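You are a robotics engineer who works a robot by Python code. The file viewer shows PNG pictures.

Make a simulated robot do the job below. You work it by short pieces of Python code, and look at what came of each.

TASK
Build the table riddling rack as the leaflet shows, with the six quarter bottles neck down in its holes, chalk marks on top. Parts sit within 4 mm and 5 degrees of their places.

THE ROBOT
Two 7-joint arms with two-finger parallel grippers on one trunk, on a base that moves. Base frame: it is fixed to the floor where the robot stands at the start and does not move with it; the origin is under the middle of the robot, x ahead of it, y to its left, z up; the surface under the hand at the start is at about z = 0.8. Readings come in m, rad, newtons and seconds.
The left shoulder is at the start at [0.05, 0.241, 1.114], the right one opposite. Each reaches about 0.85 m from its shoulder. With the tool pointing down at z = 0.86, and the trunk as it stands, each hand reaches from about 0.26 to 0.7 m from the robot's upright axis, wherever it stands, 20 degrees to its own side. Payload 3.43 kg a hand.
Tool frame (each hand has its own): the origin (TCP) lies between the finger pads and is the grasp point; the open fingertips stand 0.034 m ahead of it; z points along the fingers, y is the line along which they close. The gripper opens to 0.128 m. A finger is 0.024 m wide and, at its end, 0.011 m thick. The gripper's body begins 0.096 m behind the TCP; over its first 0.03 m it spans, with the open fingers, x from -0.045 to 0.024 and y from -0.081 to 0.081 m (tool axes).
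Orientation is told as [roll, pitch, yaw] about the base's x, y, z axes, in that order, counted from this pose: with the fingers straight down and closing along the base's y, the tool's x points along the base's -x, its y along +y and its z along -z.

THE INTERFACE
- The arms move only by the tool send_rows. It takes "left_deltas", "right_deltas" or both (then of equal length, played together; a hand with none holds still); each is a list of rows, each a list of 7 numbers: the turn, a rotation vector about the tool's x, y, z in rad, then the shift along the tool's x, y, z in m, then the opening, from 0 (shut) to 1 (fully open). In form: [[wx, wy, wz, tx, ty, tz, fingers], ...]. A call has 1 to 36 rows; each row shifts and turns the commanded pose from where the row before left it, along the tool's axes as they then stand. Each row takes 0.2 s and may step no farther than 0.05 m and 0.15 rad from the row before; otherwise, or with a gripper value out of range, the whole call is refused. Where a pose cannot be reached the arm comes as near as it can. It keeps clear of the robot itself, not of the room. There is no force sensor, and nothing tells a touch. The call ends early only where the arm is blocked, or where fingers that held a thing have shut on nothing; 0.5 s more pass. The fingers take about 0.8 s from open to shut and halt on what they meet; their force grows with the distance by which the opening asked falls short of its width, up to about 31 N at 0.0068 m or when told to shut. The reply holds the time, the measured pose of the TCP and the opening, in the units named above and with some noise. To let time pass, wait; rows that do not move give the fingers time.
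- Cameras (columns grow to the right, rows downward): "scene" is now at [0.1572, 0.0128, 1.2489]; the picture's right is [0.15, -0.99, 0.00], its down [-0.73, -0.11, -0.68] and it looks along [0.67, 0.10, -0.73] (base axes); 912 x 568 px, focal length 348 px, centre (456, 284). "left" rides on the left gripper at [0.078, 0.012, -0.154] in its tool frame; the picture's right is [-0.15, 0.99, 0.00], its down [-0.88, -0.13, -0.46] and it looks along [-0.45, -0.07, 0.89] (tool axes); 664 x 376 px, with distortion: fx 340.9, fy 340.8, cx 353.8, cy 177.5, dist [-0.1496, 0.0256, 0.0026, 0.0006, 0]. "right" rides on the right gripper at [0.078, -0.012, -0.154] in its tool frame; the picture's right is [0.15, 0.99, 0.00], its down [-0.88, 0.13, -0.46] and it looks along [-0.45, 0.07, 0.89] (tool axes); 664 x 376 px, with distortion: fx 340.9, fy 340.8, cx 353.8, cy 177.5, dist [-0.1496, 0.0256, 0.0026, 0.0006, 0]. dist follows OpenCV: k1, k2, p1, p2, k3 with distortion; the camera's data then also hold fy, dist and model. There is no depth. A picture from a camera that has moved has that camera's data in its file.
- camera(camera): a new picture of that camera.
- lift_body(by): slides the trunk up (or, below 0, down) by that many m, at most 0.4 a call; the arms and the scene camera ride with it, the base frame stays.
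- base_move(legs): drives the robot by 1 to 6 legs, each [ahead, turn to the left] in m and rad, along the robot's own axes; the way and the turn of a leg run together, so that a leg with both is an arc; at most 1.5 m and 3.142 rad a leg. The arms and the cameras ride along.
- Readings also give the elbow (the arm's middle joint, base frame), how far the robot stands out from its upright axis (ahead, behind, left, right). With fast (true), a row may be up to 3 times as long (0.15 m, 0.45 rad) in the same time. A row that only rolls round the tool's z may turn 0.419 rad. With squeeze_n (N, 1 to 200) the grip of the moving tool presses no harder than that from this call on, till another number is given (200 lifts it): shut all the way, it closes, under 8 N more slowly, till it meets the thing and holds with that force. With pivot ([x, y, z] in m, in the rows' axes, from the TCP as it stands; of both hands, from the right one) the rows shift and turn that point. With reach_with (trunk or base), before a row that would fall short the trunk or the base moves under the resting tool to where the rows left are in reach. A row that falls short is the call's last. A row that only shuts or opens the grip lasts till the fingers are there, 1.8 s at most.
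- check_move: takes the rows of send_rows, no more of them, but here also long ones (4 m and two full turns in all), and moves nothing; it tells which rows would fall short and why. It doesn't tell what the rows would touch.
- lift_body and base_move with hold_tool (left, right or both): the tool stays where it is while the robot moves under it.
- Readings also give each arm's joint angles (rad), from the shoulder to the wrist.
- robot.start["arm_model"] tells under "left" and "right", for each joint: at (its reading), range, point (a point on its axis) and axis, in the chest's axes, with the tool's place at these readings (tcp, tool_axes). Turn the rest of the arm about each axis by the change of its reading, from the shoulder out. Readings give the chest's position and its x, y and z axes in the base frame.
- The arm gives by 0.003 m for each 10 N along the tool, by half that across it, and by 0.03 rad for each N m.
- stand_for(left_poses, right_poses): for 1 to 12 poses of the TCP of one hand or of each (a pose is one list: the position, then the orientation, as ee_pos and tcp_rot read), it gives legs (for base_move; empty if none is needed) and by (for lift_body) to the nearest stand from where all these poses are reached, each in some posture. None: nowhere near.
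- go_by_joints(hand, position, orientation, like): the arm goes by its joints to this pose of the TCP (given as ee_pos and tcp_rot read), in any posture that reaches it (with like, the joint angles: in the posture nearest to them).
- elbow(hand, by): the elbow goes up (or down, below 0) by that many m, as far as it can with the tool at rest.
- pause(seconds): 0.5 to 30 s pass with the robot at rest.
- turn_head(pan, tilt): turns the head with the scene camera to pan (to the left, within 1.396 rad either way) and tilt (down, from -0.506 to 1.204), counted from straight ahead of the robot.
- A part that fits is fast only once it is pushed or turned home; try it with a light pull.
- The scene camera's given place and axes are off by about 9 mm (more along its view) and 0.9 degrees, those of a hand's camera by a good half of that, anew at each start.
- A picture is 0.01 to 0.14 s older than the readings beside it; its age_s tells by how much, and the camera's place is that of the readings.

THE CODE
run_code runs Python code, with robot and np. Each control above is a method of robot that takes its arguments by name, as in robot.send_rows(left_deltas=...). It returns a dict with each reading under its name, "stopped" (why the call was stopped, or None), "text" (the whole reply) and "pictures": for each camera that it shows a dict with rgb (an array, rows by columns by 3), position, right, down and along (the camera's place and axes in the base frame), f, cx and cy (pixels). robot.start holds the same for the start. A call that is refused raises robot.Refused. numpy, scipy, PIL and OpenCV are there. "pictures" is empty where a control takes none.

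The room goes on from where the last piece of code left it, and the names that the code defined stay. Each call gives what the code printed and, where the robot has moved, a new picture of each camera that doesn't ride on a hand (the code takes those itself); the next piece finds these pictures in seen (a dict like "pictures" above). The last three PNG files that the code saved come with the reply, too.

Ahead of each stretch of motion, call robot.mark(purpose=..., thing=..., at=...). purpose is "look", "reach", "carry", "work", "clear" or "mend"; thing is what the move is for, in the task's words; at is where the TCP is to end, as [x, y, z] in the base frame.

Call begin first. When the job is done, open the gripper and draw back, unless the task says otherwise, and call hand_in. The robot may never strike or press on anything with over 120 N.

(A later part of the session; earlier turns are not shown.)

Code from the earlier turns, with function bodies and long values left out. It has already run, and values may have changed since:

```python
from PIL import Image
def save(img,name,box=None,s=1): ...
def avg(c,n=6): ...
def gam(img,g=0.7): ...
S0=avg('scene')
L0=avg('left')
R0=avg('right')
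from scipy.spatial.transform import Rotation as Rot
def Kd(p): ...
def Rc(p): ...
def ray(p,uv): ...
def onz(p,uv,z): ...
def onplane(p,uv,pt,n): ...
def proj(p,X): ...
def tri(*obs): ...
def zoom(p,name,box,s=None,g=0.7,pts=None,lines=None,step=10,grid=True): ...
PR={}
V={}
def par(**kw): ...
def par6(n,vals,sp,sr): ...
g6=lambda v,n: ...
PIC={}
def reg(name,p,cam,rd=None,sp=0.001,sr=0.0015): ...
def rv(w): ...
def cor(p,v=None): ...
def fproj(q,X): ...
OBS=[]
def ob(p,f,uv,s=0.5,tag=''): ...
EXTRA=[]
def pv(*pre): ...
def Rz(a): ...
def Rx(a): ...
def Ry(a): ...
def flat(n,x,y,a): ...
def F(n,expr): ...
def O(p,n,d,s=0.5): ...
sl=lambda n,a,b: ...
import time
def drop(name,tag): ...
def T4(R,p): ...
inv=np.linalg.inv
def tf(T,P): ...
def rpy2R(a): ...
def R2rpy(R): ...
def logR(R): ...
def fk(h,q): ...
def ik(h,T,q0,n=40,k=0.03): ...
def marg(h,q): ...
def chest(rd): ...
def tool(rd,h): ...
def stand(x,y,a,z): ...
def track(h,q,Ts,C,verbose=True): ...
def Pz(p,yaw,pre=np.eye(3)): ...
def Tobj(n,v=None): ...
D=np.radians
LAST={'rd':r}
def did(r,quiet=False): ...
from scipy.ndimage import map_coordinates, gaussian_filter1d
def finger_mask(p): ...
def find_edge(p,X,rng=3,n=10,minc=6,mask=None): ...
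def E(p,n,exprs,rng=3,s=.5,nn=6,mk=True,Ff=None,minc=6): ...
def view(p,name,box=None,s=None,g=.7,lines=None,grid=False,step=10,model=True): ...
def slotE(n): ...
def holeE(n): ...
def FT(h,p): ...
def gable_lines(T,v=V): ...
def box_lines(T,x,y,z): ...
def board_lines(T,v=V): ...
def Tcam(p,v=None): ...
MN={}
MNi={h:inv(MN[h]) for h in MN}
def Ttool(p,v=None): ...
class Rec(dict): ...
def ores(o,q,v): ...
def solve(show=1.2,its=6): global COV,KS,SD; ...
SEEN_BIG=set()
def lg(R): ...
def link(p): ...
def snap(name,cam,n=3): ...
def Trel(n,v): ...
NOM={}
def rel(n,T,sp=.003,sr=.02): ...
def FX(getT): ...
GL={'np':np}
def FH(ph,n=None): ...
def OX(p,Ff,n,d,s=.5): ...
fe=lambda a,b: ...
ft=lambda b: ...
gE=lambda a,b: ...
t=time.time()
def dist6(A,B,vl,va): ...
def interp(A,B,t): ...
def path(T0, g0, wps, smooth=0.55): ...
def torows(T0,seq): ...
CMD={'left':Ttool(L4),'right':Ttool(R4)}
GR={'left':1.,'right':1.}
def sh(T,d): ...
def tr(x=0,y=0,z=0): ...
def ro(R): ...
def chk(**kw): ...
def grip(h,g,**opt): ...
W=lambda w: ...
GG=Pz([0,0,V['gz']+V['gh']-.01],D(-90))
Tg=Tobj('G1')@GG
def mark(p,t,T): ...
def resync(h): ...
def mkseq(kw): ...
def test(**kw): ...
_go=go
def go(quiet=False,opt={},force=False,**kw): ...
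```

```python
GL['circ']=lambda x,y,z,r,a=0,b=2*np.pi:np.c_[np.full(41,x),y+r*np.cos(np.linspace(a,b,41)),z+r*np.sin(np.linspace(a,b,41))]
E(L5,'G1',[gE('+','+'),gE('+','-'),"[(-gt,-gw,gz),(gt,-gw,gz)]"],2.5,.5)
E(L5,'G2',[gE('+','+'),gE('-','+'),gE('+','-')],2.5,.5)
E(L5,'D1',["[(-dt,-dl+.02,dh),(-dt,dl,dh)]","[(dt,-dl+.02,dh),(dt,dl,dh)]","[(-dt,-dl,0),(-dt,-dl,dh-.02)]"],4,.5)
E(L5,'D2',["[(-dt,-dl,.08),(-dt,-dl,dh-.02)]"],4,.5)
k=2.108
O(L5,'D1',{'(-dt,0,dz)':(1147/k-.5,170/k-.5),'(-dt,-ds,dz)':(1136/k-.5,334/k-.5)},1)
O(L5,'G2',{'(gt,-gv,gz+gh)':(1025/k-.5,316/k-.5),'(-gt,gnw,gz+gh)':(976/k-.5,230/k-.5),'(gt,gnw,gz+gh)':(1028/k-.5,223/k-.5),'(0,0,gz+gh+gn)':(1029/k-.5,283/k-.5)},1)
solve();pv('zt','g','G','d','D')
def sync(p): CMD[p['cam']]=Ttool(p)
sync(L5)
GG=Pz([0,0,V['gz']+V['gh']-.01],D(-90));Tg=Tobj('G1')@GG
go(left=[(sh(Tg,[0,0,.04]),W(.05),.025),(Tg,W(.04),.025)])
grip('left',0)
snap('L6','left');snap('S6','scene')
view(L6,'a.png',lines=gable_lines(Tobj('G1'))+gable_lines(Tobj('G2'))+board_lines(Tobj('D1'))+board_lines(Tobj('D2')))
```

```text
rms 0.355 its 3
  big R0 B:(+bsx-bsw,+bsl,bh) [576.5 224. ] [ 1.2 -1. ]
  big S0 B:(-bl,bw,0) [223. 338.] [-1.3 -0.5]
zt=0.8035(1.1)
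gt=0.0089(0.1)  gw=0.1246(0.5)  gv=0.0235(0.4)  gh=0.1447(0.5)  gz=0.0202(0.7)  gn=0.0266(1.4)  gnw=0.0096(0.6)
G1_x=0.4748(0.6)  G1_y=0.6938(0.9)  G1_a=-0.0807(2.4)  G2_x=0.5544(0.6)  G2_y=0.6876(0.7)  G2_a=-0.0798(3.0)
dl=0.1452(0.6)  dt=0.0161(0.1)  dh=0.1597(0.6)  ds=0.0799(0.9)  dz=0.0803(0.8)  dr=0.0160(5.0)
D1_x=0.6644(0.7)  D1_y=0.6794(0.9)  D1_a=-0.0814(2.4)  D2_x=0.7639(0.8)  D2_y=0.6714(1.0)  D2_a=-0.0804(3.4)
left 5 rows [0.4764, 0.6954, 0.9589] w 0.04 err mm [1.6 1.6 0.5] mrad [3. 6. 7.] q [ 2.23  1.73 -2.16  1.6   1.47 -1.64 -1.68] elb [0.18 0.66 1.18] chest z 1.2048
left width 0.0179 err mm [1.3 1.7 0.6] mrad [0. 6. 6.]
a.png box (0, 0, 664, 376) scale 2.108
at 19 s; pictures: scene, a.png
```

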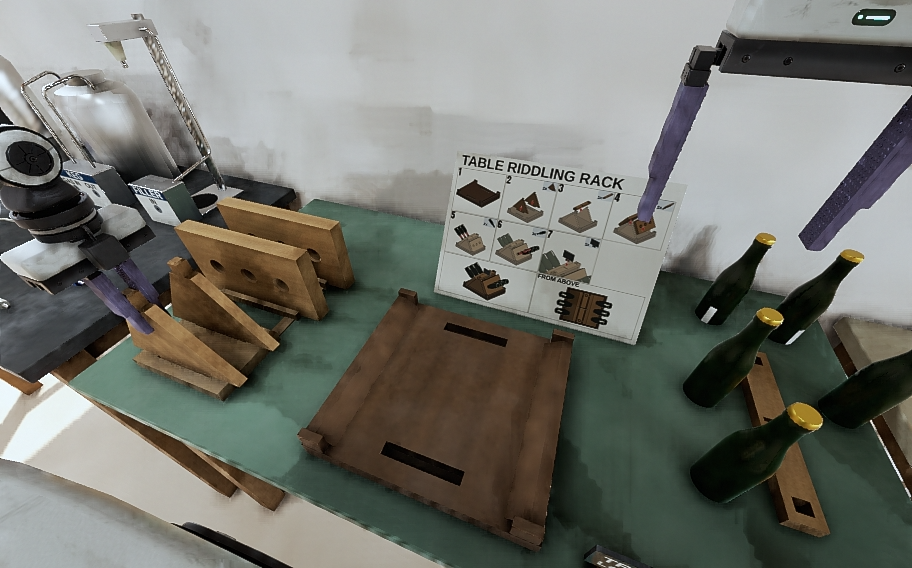

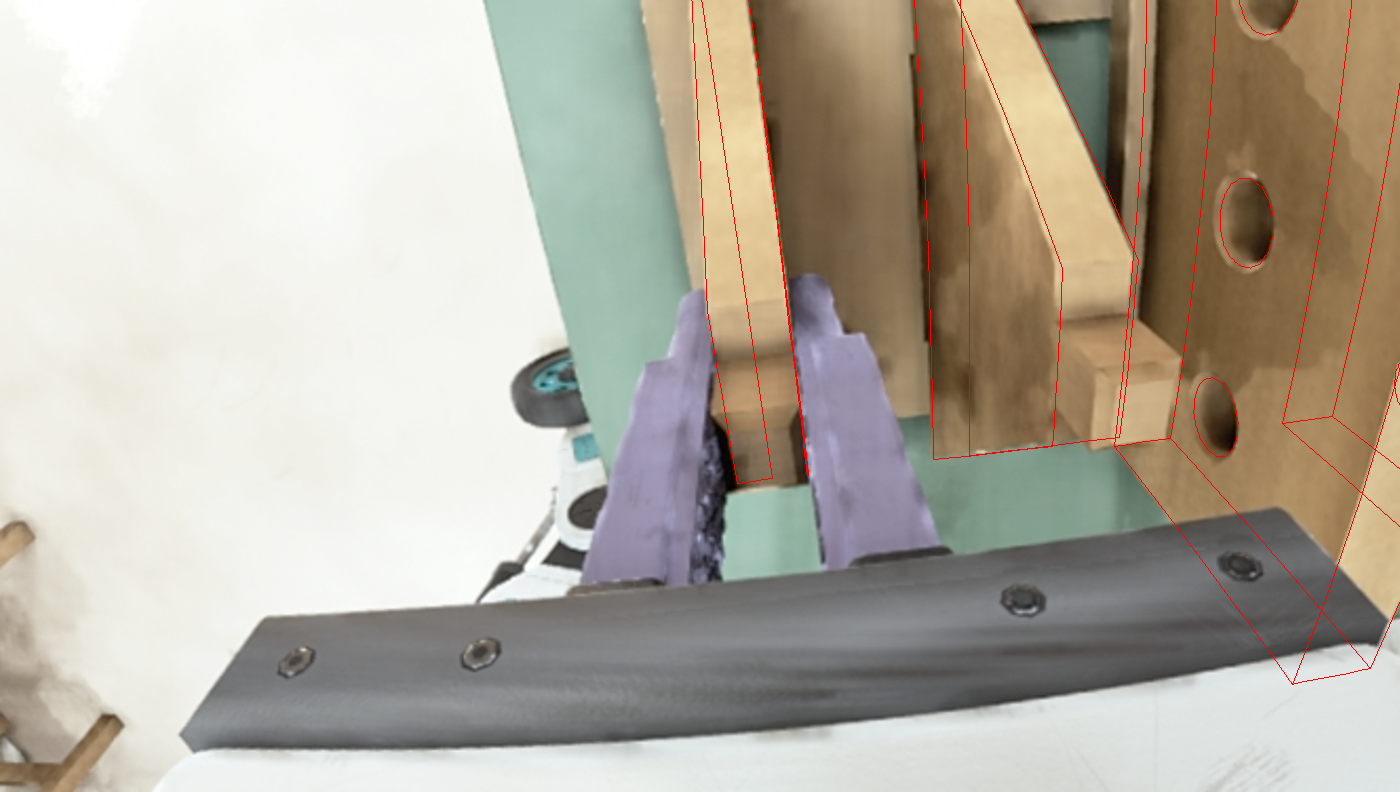

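```python
E(L6,'G2',[gE('+','+'),gE('-','+'),"[(-gt,-.06,gz),(-gt,-gw,gz)]"],3,.6)
E(L6,'D1',["[(dt,-.03,dh),(dt,dl,dh)]"],4,.6)
O(L6,'G2',{'(-gt,gnw,gz+gh)':(1056/k-.5,321/k-.5),'(gt,gnw,gz+gh)':(1132/k-.5,315/k-.5),'(0,0,gz+gh+gn)':(1141/k-.5,410/k-.5)},1)
solve()
rel('H1',inv(Ttool(L6))@Tobj('G1'),.001,.01);print(NOM['H1'])
Hg=inv(GG);Hg[0,3]=NOM['H1'][0,3];NOM['H1']=Hg
def gseat(s): return Tobj('B')@tr(s*V['bsx'],0,V['bh']-V['gz'])
Tp=gseat(1)@inv(Hg)
mark('carry','first gable to the far slot of the base',Tp)
A=CMD['left'].copy()
go(left=[(sh(A,[0,0,.035]),0,.012),(sh(A,[0,0,.075]),0,.025),(sh(A,[0,-.28,.085]),0,.04),(sh(Tp,[0,0,.07]),0,.04),(sh(Tp,[0,0,.032]),0,.02)])
snap('L7','left');snap('S7','scene');snap('R7','right')
LL=gable_lines(Ttool(L7)@Trel('H1',V))
for p in [L7,S7,R7]: E(p,'B',slotE('+'),3,.35)
view(L7,'a.png',lines=LL);view(S7,'b.png',(390,170,590,370),lines=LL);view(R7,'c.png',(380,40,664,260),lines=LL)
```

```text
rms 0.361 its 3
  big S0 G2:(-gt,-gv,gz+gh) [ 73.5 180. ] [-1.2  0.4]
  big L6 G2:(gt,gnw,gz+gh) [536.5 148.9] [-1.5 -0.4]
[[-0.006   1.      0.0016 -0.0015]
 [ 1.      0.006  -0.0046 -0.0007]
 [-0.0047  0.0016 -1.      0.1555]
 [ 0.      0.      0.      1.    ]]
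left 23 rows [0.6713, 0.2198, 0.9996] w 0.0179 err mm [3.1 1.1 1.8] mrad [-1.  1.  5.] q [ 1.86  0.39 -1.96  1.27  1.91 -1.4  -0.77] elb [0.47 0.43 1.28] chest z 1.2045
a.png box (0, 0, 664, 376) scale 2.108
b.png box (390, 170, 590, 370) scale 5.25
c.png box (380, 40, 664, 260) scale 4.773
at 24 s; pictures: scene, a.png, b.png, c.png
```

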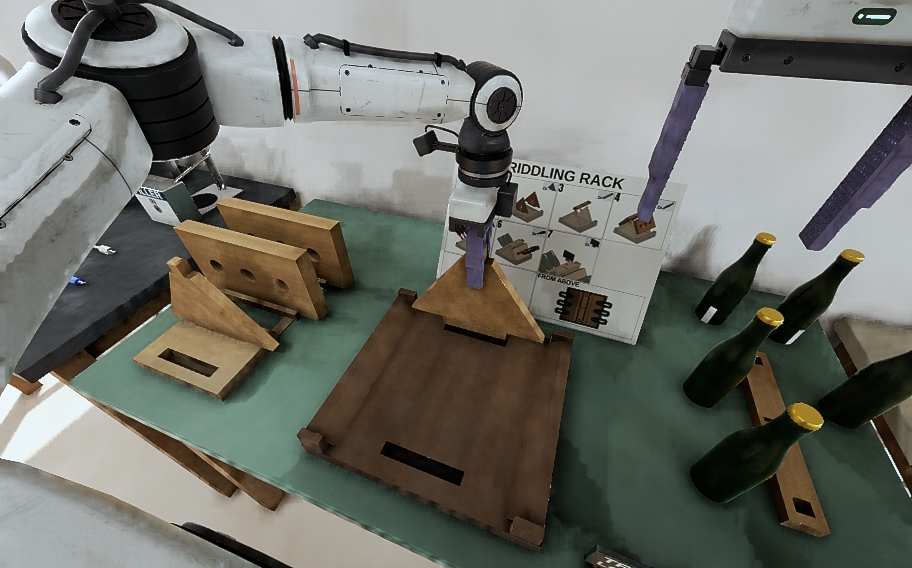

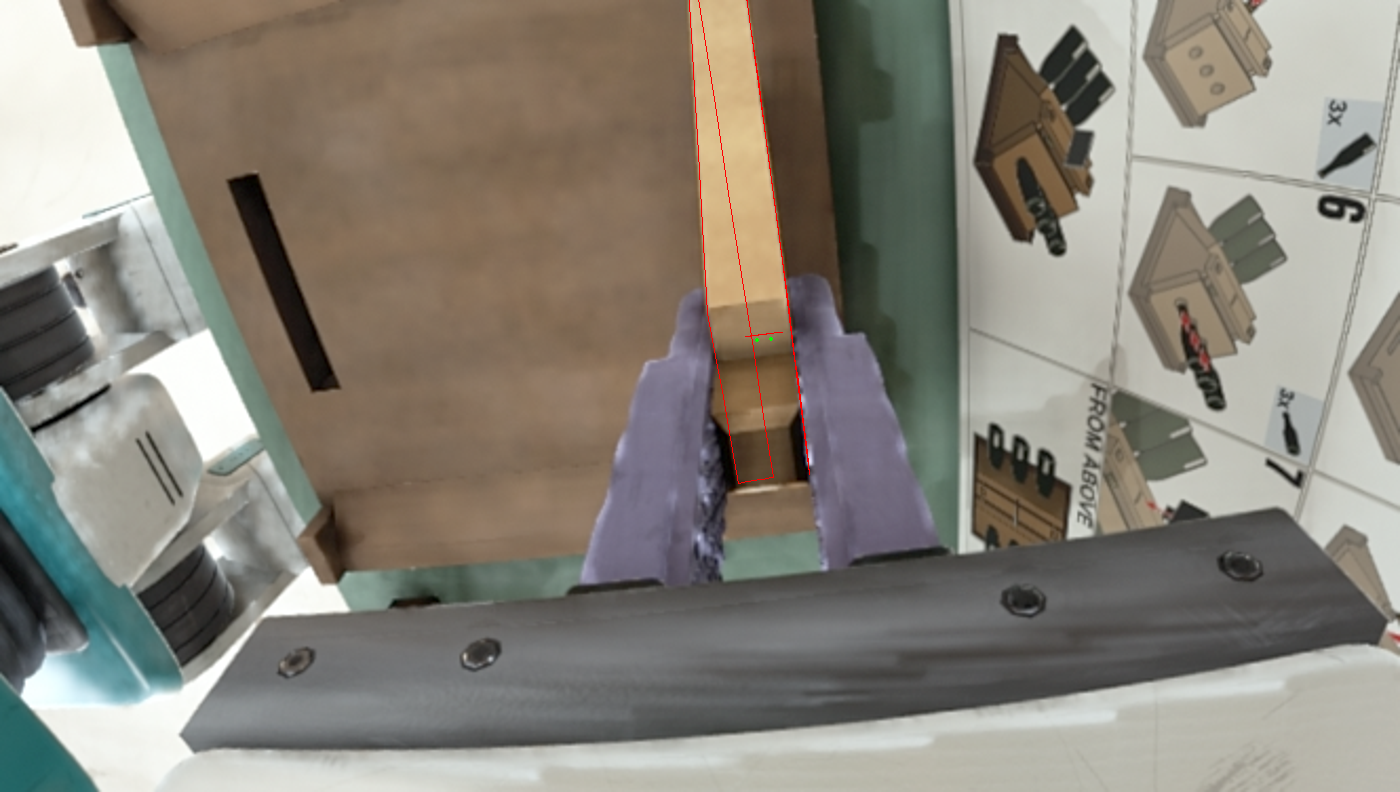

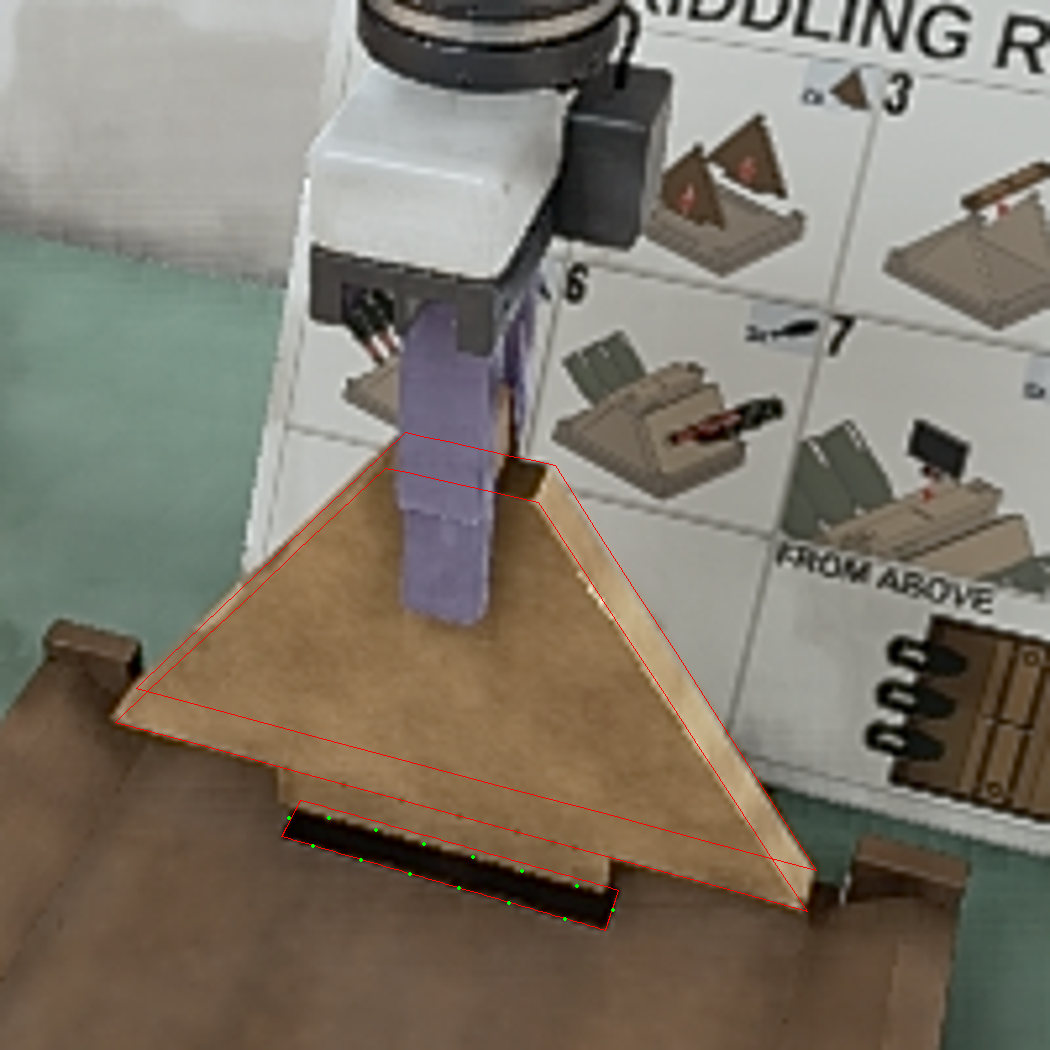

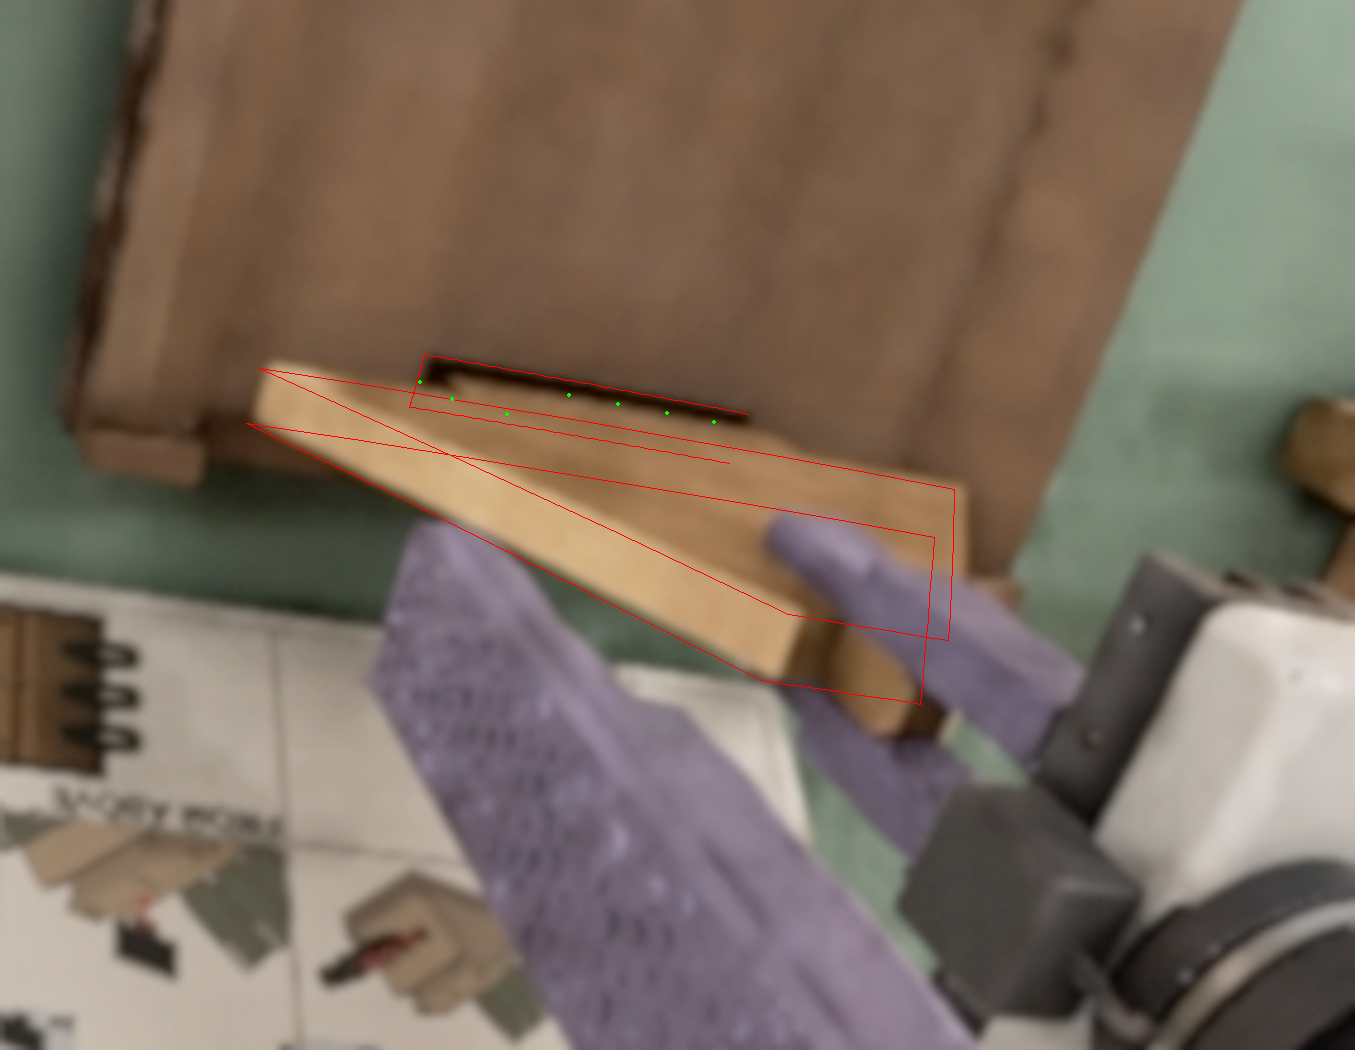

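```python
for n in ['L7','S7','R7']: drop(n,'EB')
sp=slotE('+')
E(L7,'B',slotE('-')+["[(bl,.0,bh),(bl,.12,bh)]"],3,.35)
E(S7,'B',slotE('-')+[sp[1],sp[3]],2,.35)
E(R7,'B',[sp[1],sp[3]],1.5,.4)
FHh=FH(L7,'H1')
E(L7,'H1',[gE('+','+'),gE('-','+')],2.5,.5,Ff=FHh)
E(S7,'H1',["[(gt,gw*.7+gv*.3,gz+.3*gh),(gt,gv,gz+gh)]",gE('+','-'),"[(-gt,-gw,gz),(-gt,-.062,gz)]","[(-gt,gw,gz),(-gt,.062,gz)]","[(-gt,-gw,gz),(gt,-gw,gz)]"],2.5,.4,Ff=FHh)
E(R7,'H1',[gE('+','-'),"[(-gt,-gw,gz),(-gt,-.08,gz)]","[(-gt,gw,gz),(-gt,.065,gz)]","[(-gt,-gw,gz),(gt,-gw,gz)]"],3,.5,Ff=FHh)
par(gl=(.06,.003))
OX(S7,FHh,'H1',{'(-gt,gl,gz)':(390+277/5.25-.5,170+767/5.25-.5),'(-gt,-gl,gz)':(390+611/5.25-.5,170+857/5.25-.5)},.5)
O(R7,'B',{'(bpo,-bpy,bph)':(380+199/4.773-.5,40+488/4.773-.5)},.8)
solve();pv('H1','gl','B_','bs','zt')
def err(Tc,Tw,what=''):
    d=inv(Tw)@Tc;print(what,'off mm',(d[:3,3]*1e3).round(1),'mrad',(lg(d[:3,:3])*1e3).round(1))
err(Ttool(L7)@Trel('H1',V),gseat(1),'gable vs seat');err(Ttool(L7),CMD['left'],'tool vs cmd');err(Ttool(L7),tool(L7['rd'],'left'),'tool vs read')
view(S7,'b.png',(400,240,570,370));view(R7,'c.png',(400,90,620,200))
Image.fromarray(L7['rgb']).crop((440,0,664,280)).rotate(90,expand=True).resize((1260,1008),Image.LANCZOS).save('a.png')
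```

```text
rms 0.348 its 3
H1_0=-0.0000(0.4)  H1_1=0.0009(0.6)  H1_2=0.0002(0.8)  H1_3=-0.0015(4.7)  H1_4=-0.0008(3.2)  H1_5=-0.0004(3.0)
gl=0.0600(0.6)
B_x=0.5474(0.4)  B_y=0.2268(0.3)  B_a=-0.0781(1.1)
bsl=0.0603(0.1)  bsw=0.0093(0.1)  bsx=0.1217(0.2)
zt=0.8029(0.9)
gable vs seat off mm [ 2.5  1.9 34.6] mrad [-2.9 -0.1  5. ]
tool vs cmd off mm [ 1.4  3.2 -1.4] mrad [ 0.7 -1.4 -5.6]
tool vs read off mm [0.1 0.2 0.4] mrad [-0.3 -0.4 -0.5]
b.png box (400, 240, 570, 370) scale 8.077
c.png box (400, 90, 620, 200) scale 6.364
at 24 s; pictures: b.png, c.png, a.png
```

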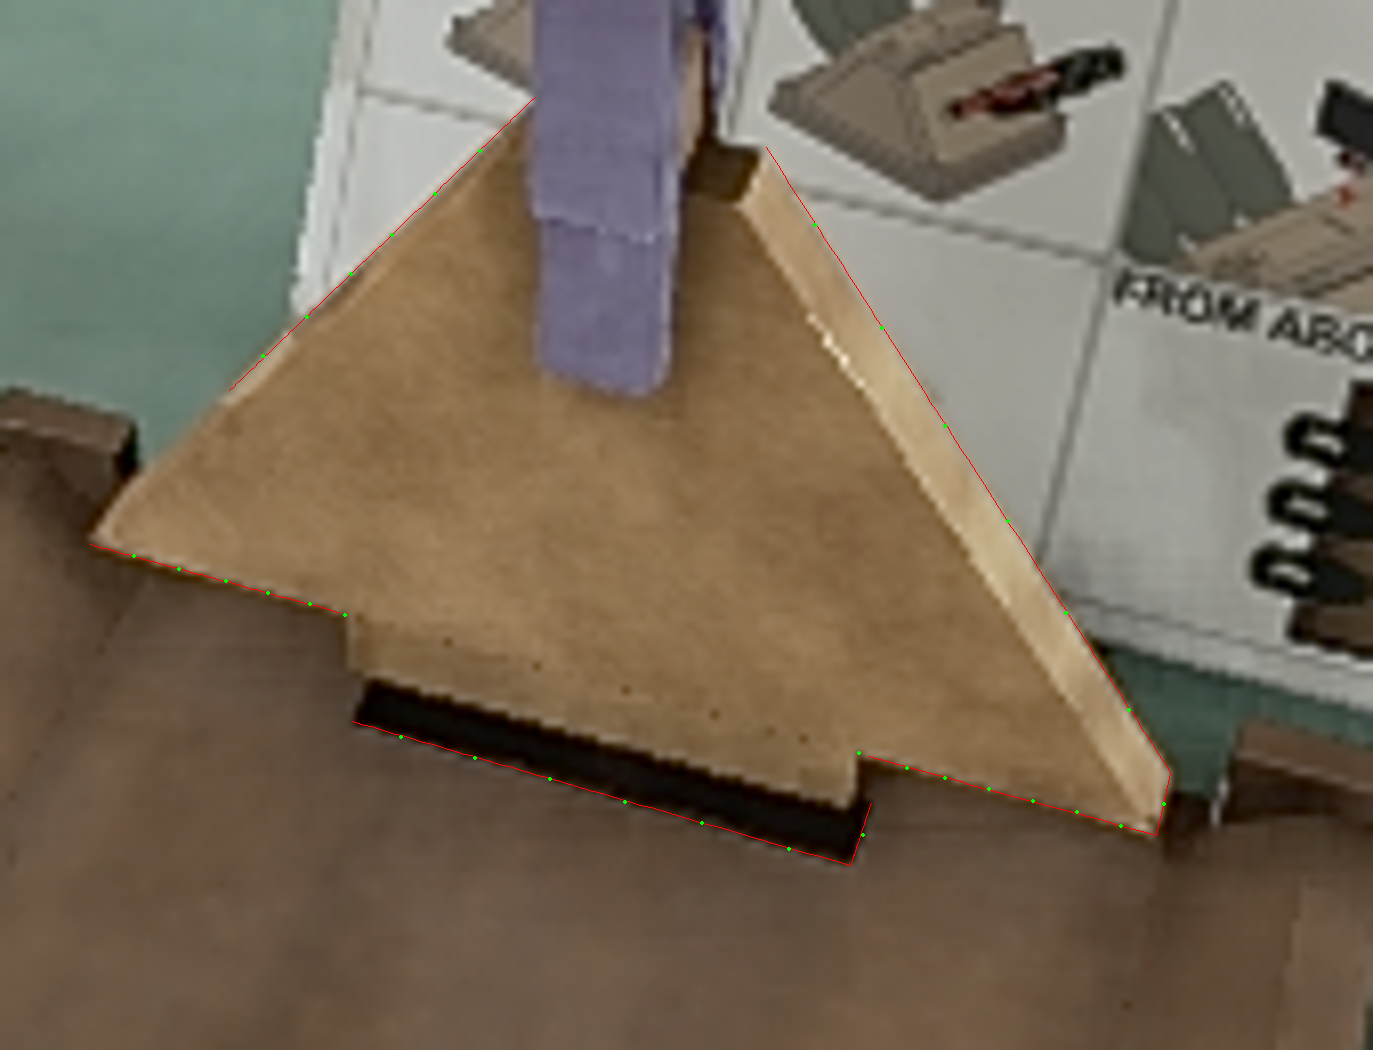

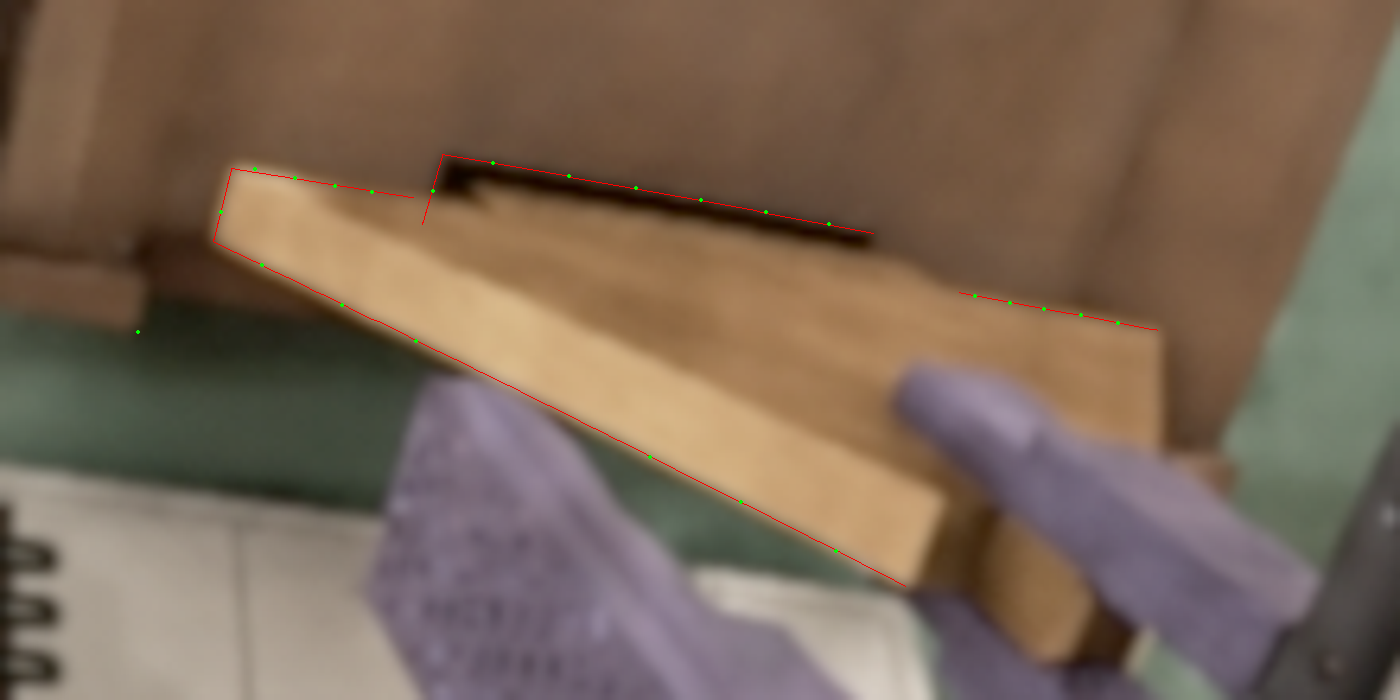

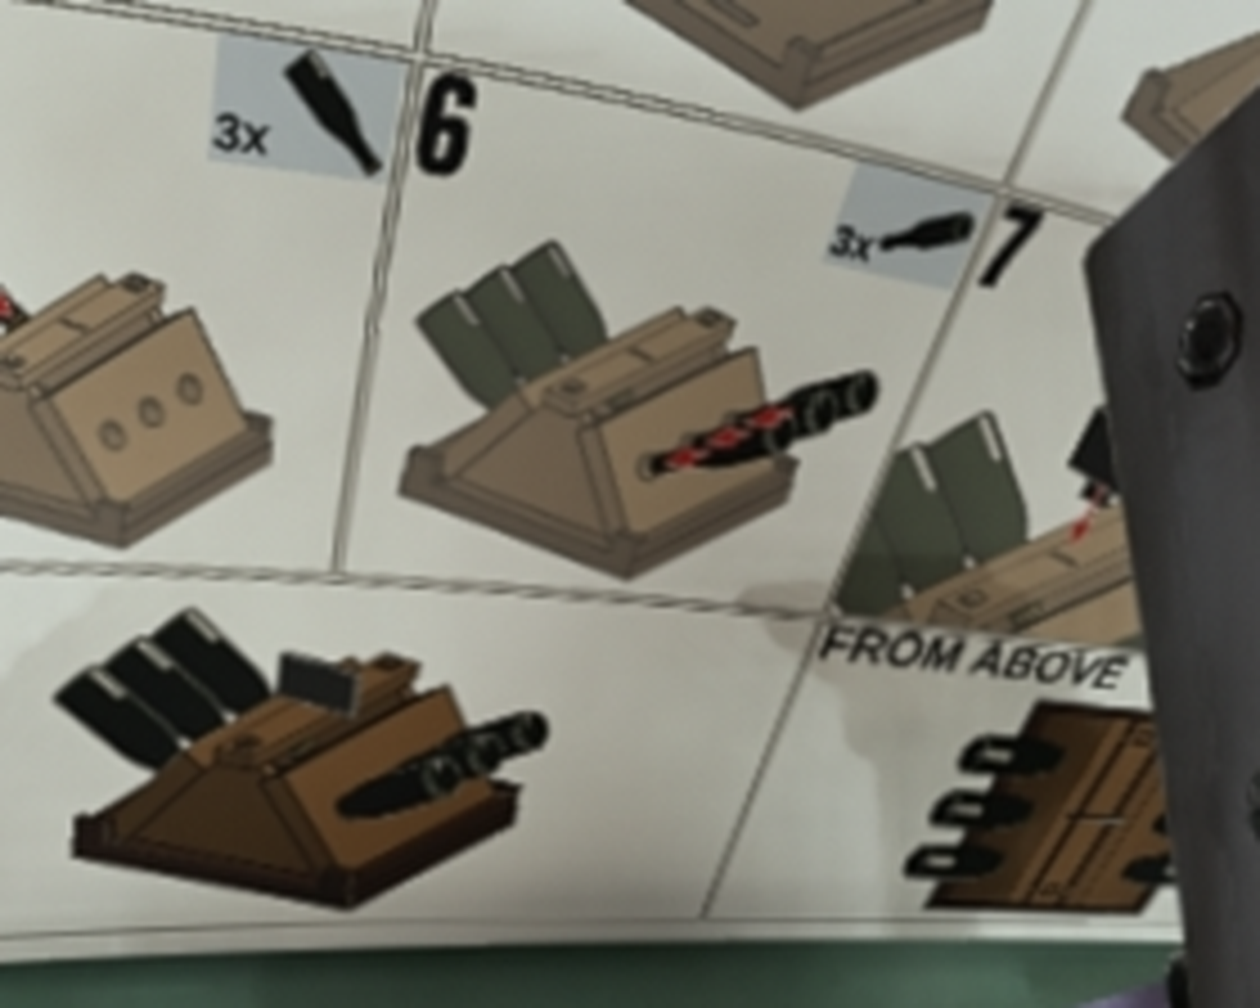

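```python
sync(L7);Tp=gseat(1)@inv(Trel('H1',V))
go(left=[(sh(Tp,[0,0,.027]),0,.006),(sh(Tp,[0,0,.010]),0,.005)])
def gmeas(i,hn,far=True):
    l=snap(f'L{i}','left');s=snap(f'S{i}','scene');Fh=FH(l,hn)
    if far:
        E(l,'B',slotE('-')+["[(bl,.0,bh),(bl,.12,bh)]"],3,.35);E(s,'B',slotE('-'),2,.35)
    E(l,hn,[gE('+','+'),gE('-','+')],2.5,.5,Ff=Fh)
    E(s,hn,["[(gt,gw*.7+gv*.3,gz+.3*gh),(gt,gv,gz+gh)]",gE('+','-'),"[(-gt,-gw,gz),(-gt,-.062,gz)]","[(-gt,gw,gz),(-gt,.062,gz)]","[(-gt,-gw,gz),(gt,-gw,gz)]"],2.5,.4,Ff=Fh)
    solve();err(Ttool(l)@Trel(hn,V),gseat(1 if far else -1),'gable vs seat');return l,s
gmeas(8,'H1');view(S8,'b.png',(400,240,570,370))
```

```text
left 7 rows [0.6692, 0.2181, 0.9739] w 0.0179 err mm [ 0.3  0.4 -0.7] mrad [-2. -1. -5.] q [ 1.82  0.39 -1.96  1.29  1.88 -1.36 -0.76] elb [0.47 0.43 1.27] chest z 1.2045
rms 0.345 its 2
  big S8 EH1:[(gt,gw*.7+gv*.3,gz+.3*gh),(gt,gv,gz+gh)] [433.5 294.3] [-0.4 -0.2  2. ]
gable vs seat off mm [-0.4 -0.7 10.1] mrad [ 0.6 -1.1 -4.3]
b.png box (400, 240, 570, 370) scale 8.077
at 26 s; pictures: scene, b.png
```

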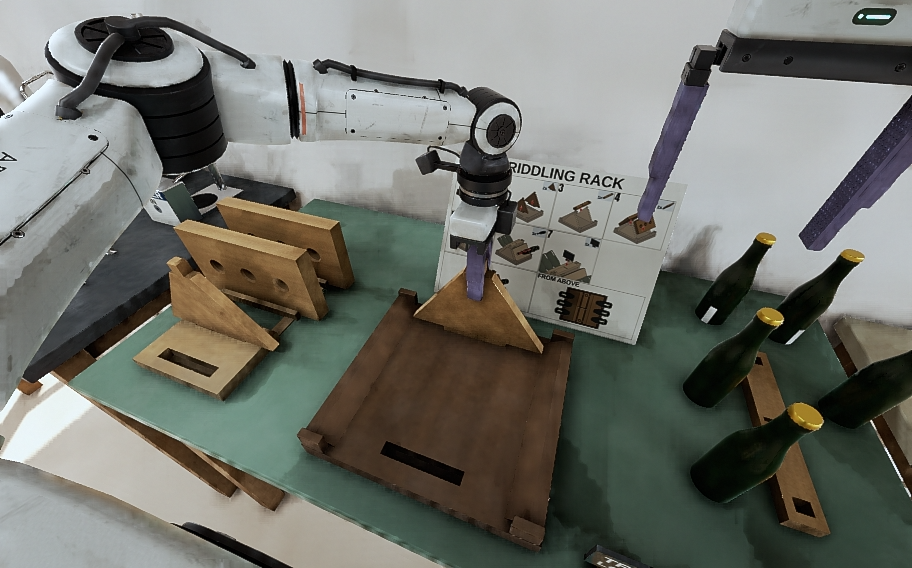

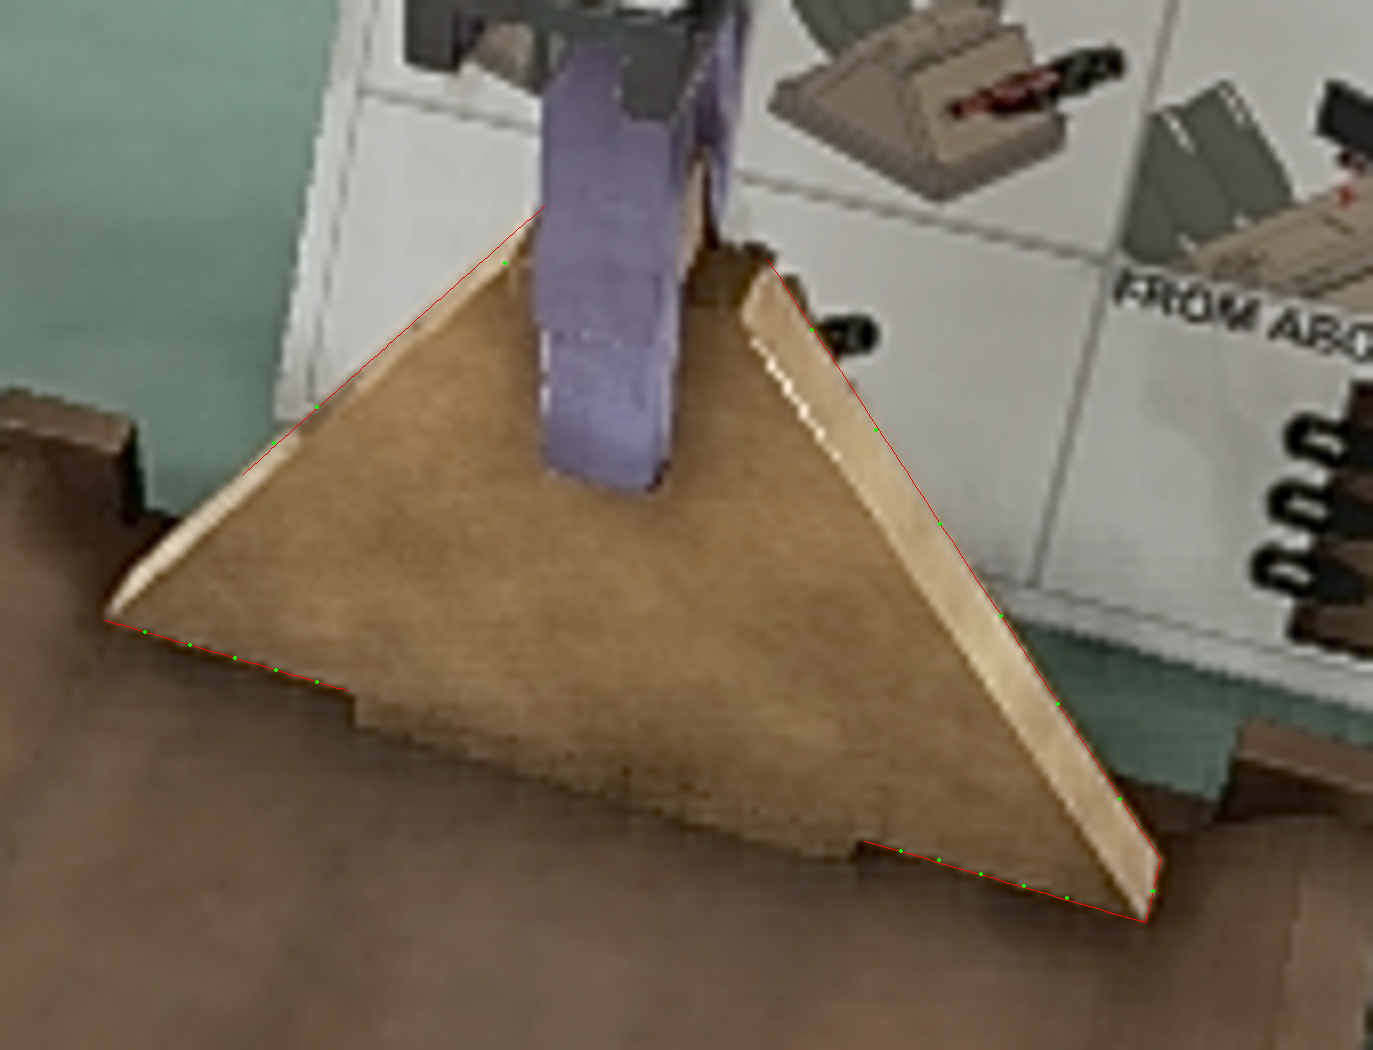

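```python
mark('work','press the first gable home',Tp)
go(left=[(sh(Tp,[0,0,-.008]),0,.005)])
rel('H1b',Trel('H1',V),.001,.005)
gmeas(9,'H1b');pv('H1b');view(S9,'b.png',(400,240,570,370))
```

```text
left 6 rows [0.6693, 0.2176, 0.9643] w 0.0179 err mm [ 0.4 -0.1  7.7] mrad [-2. -3. -5.] q [ 1.81  0.38 -1.99  1.28  1.88 -1.33 -0.76] elb [0.47 0.43 1.27] chest z 1.2054
rms 0.337 its 3
gable vs seat off mm [-0.1 -0.5  0.5] mrad [ 0.5 -3.6 -3.8]
H1b_0=0.0000(0.5)  H1b_1=-0.0000(0.6)  H1b_2=-0.0000(0.8)  H1b_3=0.0003(4.0)  H1b_4=-0.0002(3.1)  H1b_5=0.0005(3.3)
b.png box (400, 240, 570, 370) scale 8.077
at 27 s; pictures: scene, b.png
```

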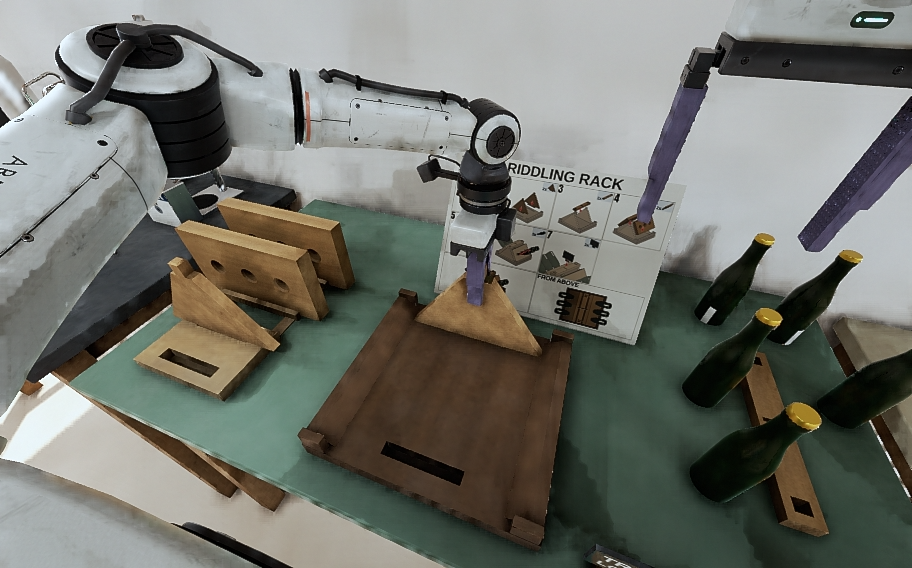

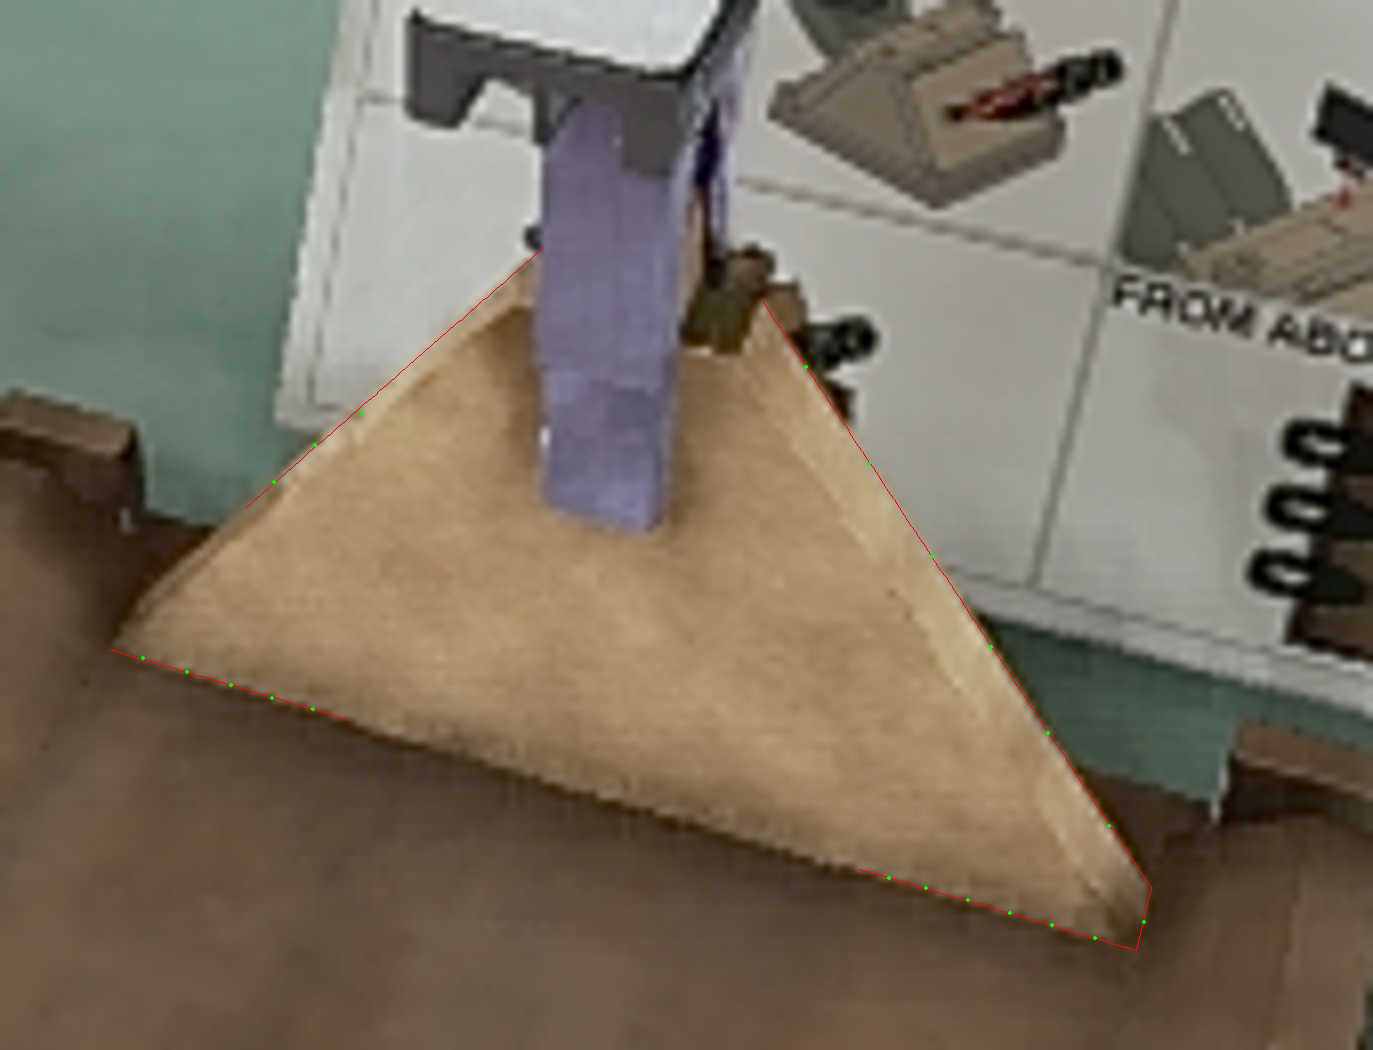

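```python
mark('work','try the first gable with a light pull',sh(Tp,[0,0,.0035]))
go(left=[(sh(Tp,[0,0,.0038]),0,.008)])
gmeas(10,'H1b')
```

```text
left 4 rows [0.6678, 0.2172, 0.9668] w 0.0179 err mm [-1.1 -0.5 -1.6] mrad [-3. -4. -1.] q [ 1.81  0.39 -1.98  1.3   1.88 -1.33 -0.75] elb [0.47 0.44 1.27] chest z 1.2044
rms 0.341 its 4
  big S10 EH1b:[(gt,gw*.7+gv*.3,gz+.3*gh),(gt,gv,gz+gh)] [435.5 299.5] [1.3 0.9 1.6 1.3 1. ]
gable vs seat off mm [ 0.1 -1.5  2.6] mrad [ 3.5 -6.5  0.6]
at 28 s; pictures: scene
```

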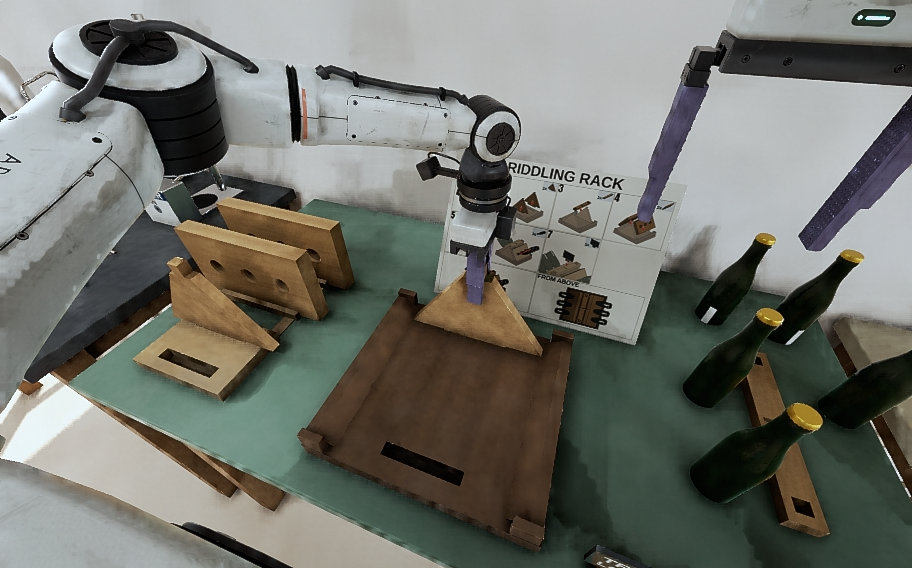

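```python
for n in ['S8','S9','S10']: drop(n,'EH1b:[(gt,gw*.7');drop(n,'EH1:[(gt,gw*.7')
def gmeas(i,hn,far=True):
    l=snap(f'L{i}','left');s=snap(f'S{i}','scene');Fh=FH(l,hn)
    if far:
        E(l,'B',slotE('-')+["[(bl,.0,bh),(bl,.12,bh)]"],3,.35);E(s,'B',slotE('-'),2,.35)
    E(l,hn,[gE('+','+'),gE('-','+')],2.5,.5,Ff=Fh)
    E(s,hn,[gE('+','-'),"[(-gt,-gw,gz),(-gt,-.062,gz)]","[(-gt,gw,gz),(-gt,.062,gz)]","[(-gt,-gw,gz),(gt,-gw,gz)]"],2.5,.4,Ff=Fh)
    solve();err(Ttool(l)@Trel(hn,V),gseat(1 if far else -1),'gable vs seat');return l,s
snap('R10','right')
mark('work','press the first gable home',Tp)
go(left=[(sh(Tp,[0,0,-.015]),0,.006)])
rel('H1c',Trel('H1b',V),.002,.005)
gmeas(11,'H1c');pv('H1c');snap('R11','right')
def strip(ps,box,s,name,g=.7,axis=0):
    save(np.concatenate([np.array(Image.fromarray(gam(p,g)).crop(box).resize((int((box[2]-box[0])*s),int((box[3]-box[1])*s)),Image.BICUBIC)) for p in ps],axis),name)
strip([S9,S10,S11],(405,312,575,362),8,'a.png');strip([R10,R11],(400,95,600,165),7,'b.png');strip([L9,L11],(300,120,430,280),5,'c.png',axis=1)
```

```text
!!!! clock: 29.5
left_ee_pos: [0.6676, 0.2178, 0.9645]
left_tcp_rot: [0.004, 0.0, -1.652]
left_grip_width: 0.0179
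left_joint angles: [1.799, 0.386, -1.977, 1.288, 1.869, -1.332, -0.757]
left_elbow: [0.472, 0.4336, 1.2633]
right_ee_pos: [0.5942, -0.0292, 1.1919]
right_tcp_rot: [0.001, -0.005, -0.071]
right_grip_width: 0.1278
right_joint angles: [1.874, 0.353, -1.306, 1.272, -1.388, 1.998, -2.143]
right_elbow: [0.4157, -0.2337, 1.298]
left joints allow a turn about the tool's z of: [2.269, -3.84]
trunk travel left (down, up): [-0.376, 0.025]
robot x, y, heading: [0.1059, 0.1156, -0.07]
stands out: [0.615, 0.28, 0.413, 0.4]
chest position: [0.1063, 0.1178, 1.2061]
chest axes: [[0.9975, -0.0706, 0.0022], [0.0706, 0.9975, 0.0003], [-0.0022, -0.0002, 1.0]]
head pan, tilt: [0.351, 0.757]
left 5 rows [0.6676, 0.2178, 0.9645] w 0.0179 err mm [-1.3  0.1 14.9] mrad [-2. -5. -4.] q [ 1.8   0.39 -1.98  1.29  1.87 -1.33 -0.76] elb [0.47 0.43 1.26] chest z 1.2061
Traceback (most recent call last):
  File "code22", line 12, in <module>
    go(left=[(sh(Tp,[0,0,-.015]),0,.006)])
    ~~^^^^^^^^^^^^^^^^^^^^^^^^^^^^^^^^^^^^
  File "code15", line 17, in go
    return _go(quiet,opt,**kw)
  File "code13", line 143, in go
    if bad: raise RuntimeError('move fell short')
            ^^^^^^^^^^^^^^^^^^^^^^^^^^^^^^^^^^^^^
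RuntimeError: move fell short
at 30 s; pictures: scene
```

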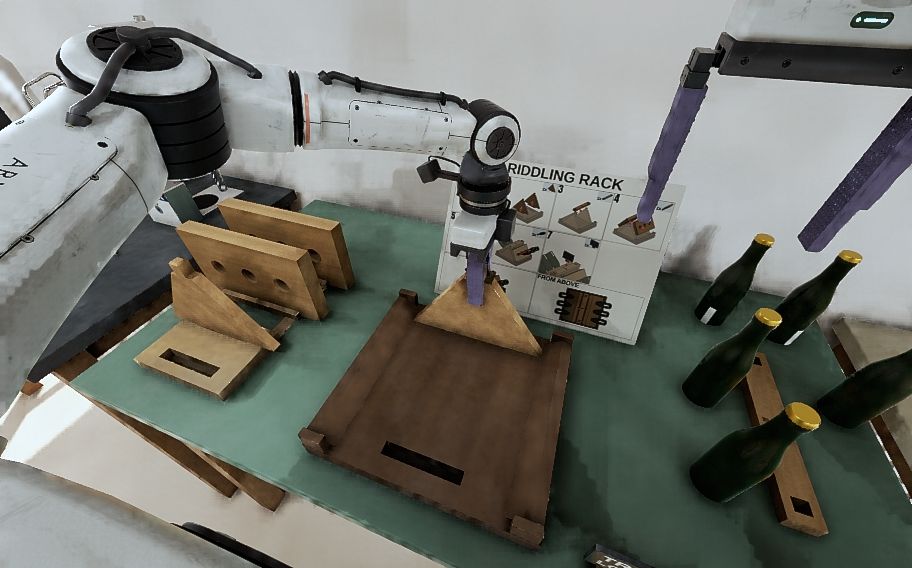

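```python
rel('H1c',Trel('H1b',V),.002,.005)
gmeas(11,'H1c');pv('H1c');snap('R11','right')
def _go(quiet=False,opt={},**kw):
    seq,n=mkseq(kw)
    k=int(np.ceil(n/36));m=int(np.ceil(n/k))
    for i in range(0,n,m):
        r=robot.send_rows(**{h+'_deltas':torows(CMD[h],seq[h][i:i+m]) for h in seq},**opt)
        for h in seq: CMD[h],GR[h]=seq[h][i:i+m][-1]
        bad=r['stopped'] or 'out of reach' in r['text'] or any(dist6(CMD[h],tool(r,h),.022,.1)>1 for h in seq)
        if bad: print('!!!!',r['text']);break
    did(r,True)
    for h in seq:
        M=tool(r,h)
        if not quiet: print(h,n,'rows',r[h+'_ee_pos'],'w',r[h+'_grip_width'],'err mm',((M[:3,3]-CMD[h][:3,3])*1e3).round(1),'mrad',(lg(M[:3,:3]@CMD[h][:3,:3].T)*1e3).round(0),'q',np.round(r[h+'_joint angles'],2),'elb',np.round(r[h+'_elbow'],2),'chest z',r['chest position'][2])
    if bad: raise RuntimeError('move fell short')
    return r
mark('work','try the first gable with a light pull',sh(Tp,[0,0,.0035]))
go(left=[(sh(Tp,[0,0,.0035]),0,.008)])
gmeas(12,'H1c');snap('R12','right')
def strip(ps,box,s,name,g=.7,axis=0):
    save(np.concatenate([np.array(Image.fromarray(gam(p,g)).crop(box).resize((int((box[2]-box[0])*s),int((box[3]-box[1])*s)),Image.BICUBIC)) for p in ps],axis),name)
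strip([S10,S11,S12],(405,312,575,362),7,'a.png');strip([R10,R11,R12],(400,95,600,165),5.5,'b.png')
```

```text
rms 0.315 its 2
gable vs seat off mm [ 0.1 -0.4  0.2] mrad [ 3.7 -9.9  0.2]
H1c_0=0.0000(0.5)  H1c_1=0.0009(0.7)  H1c_2=0.0002(1.0)  H1c_3=-0.0003(4.1)  H1c_4=0.0004(3.5)  H1c_5=0.0003(3.5)
left 5 rows [0.6685, 0.218, 0.967] w 0.0179 err mm [-0.4  0.3 -1.1] mrad [-2. -1. -6.] q [ 1.8   0.39 -1.97  1.29  1.87 -1.34 -0.76] elb [0.47 0.43 1.26] chest z 1.2039
rms 0.308 its 2
gable vs seat off mm [-0.   0.3  3.2] mrad [ 3.5 -5.5 -0.1]
at 31 s; pictures: scene, a.png, b.png
```

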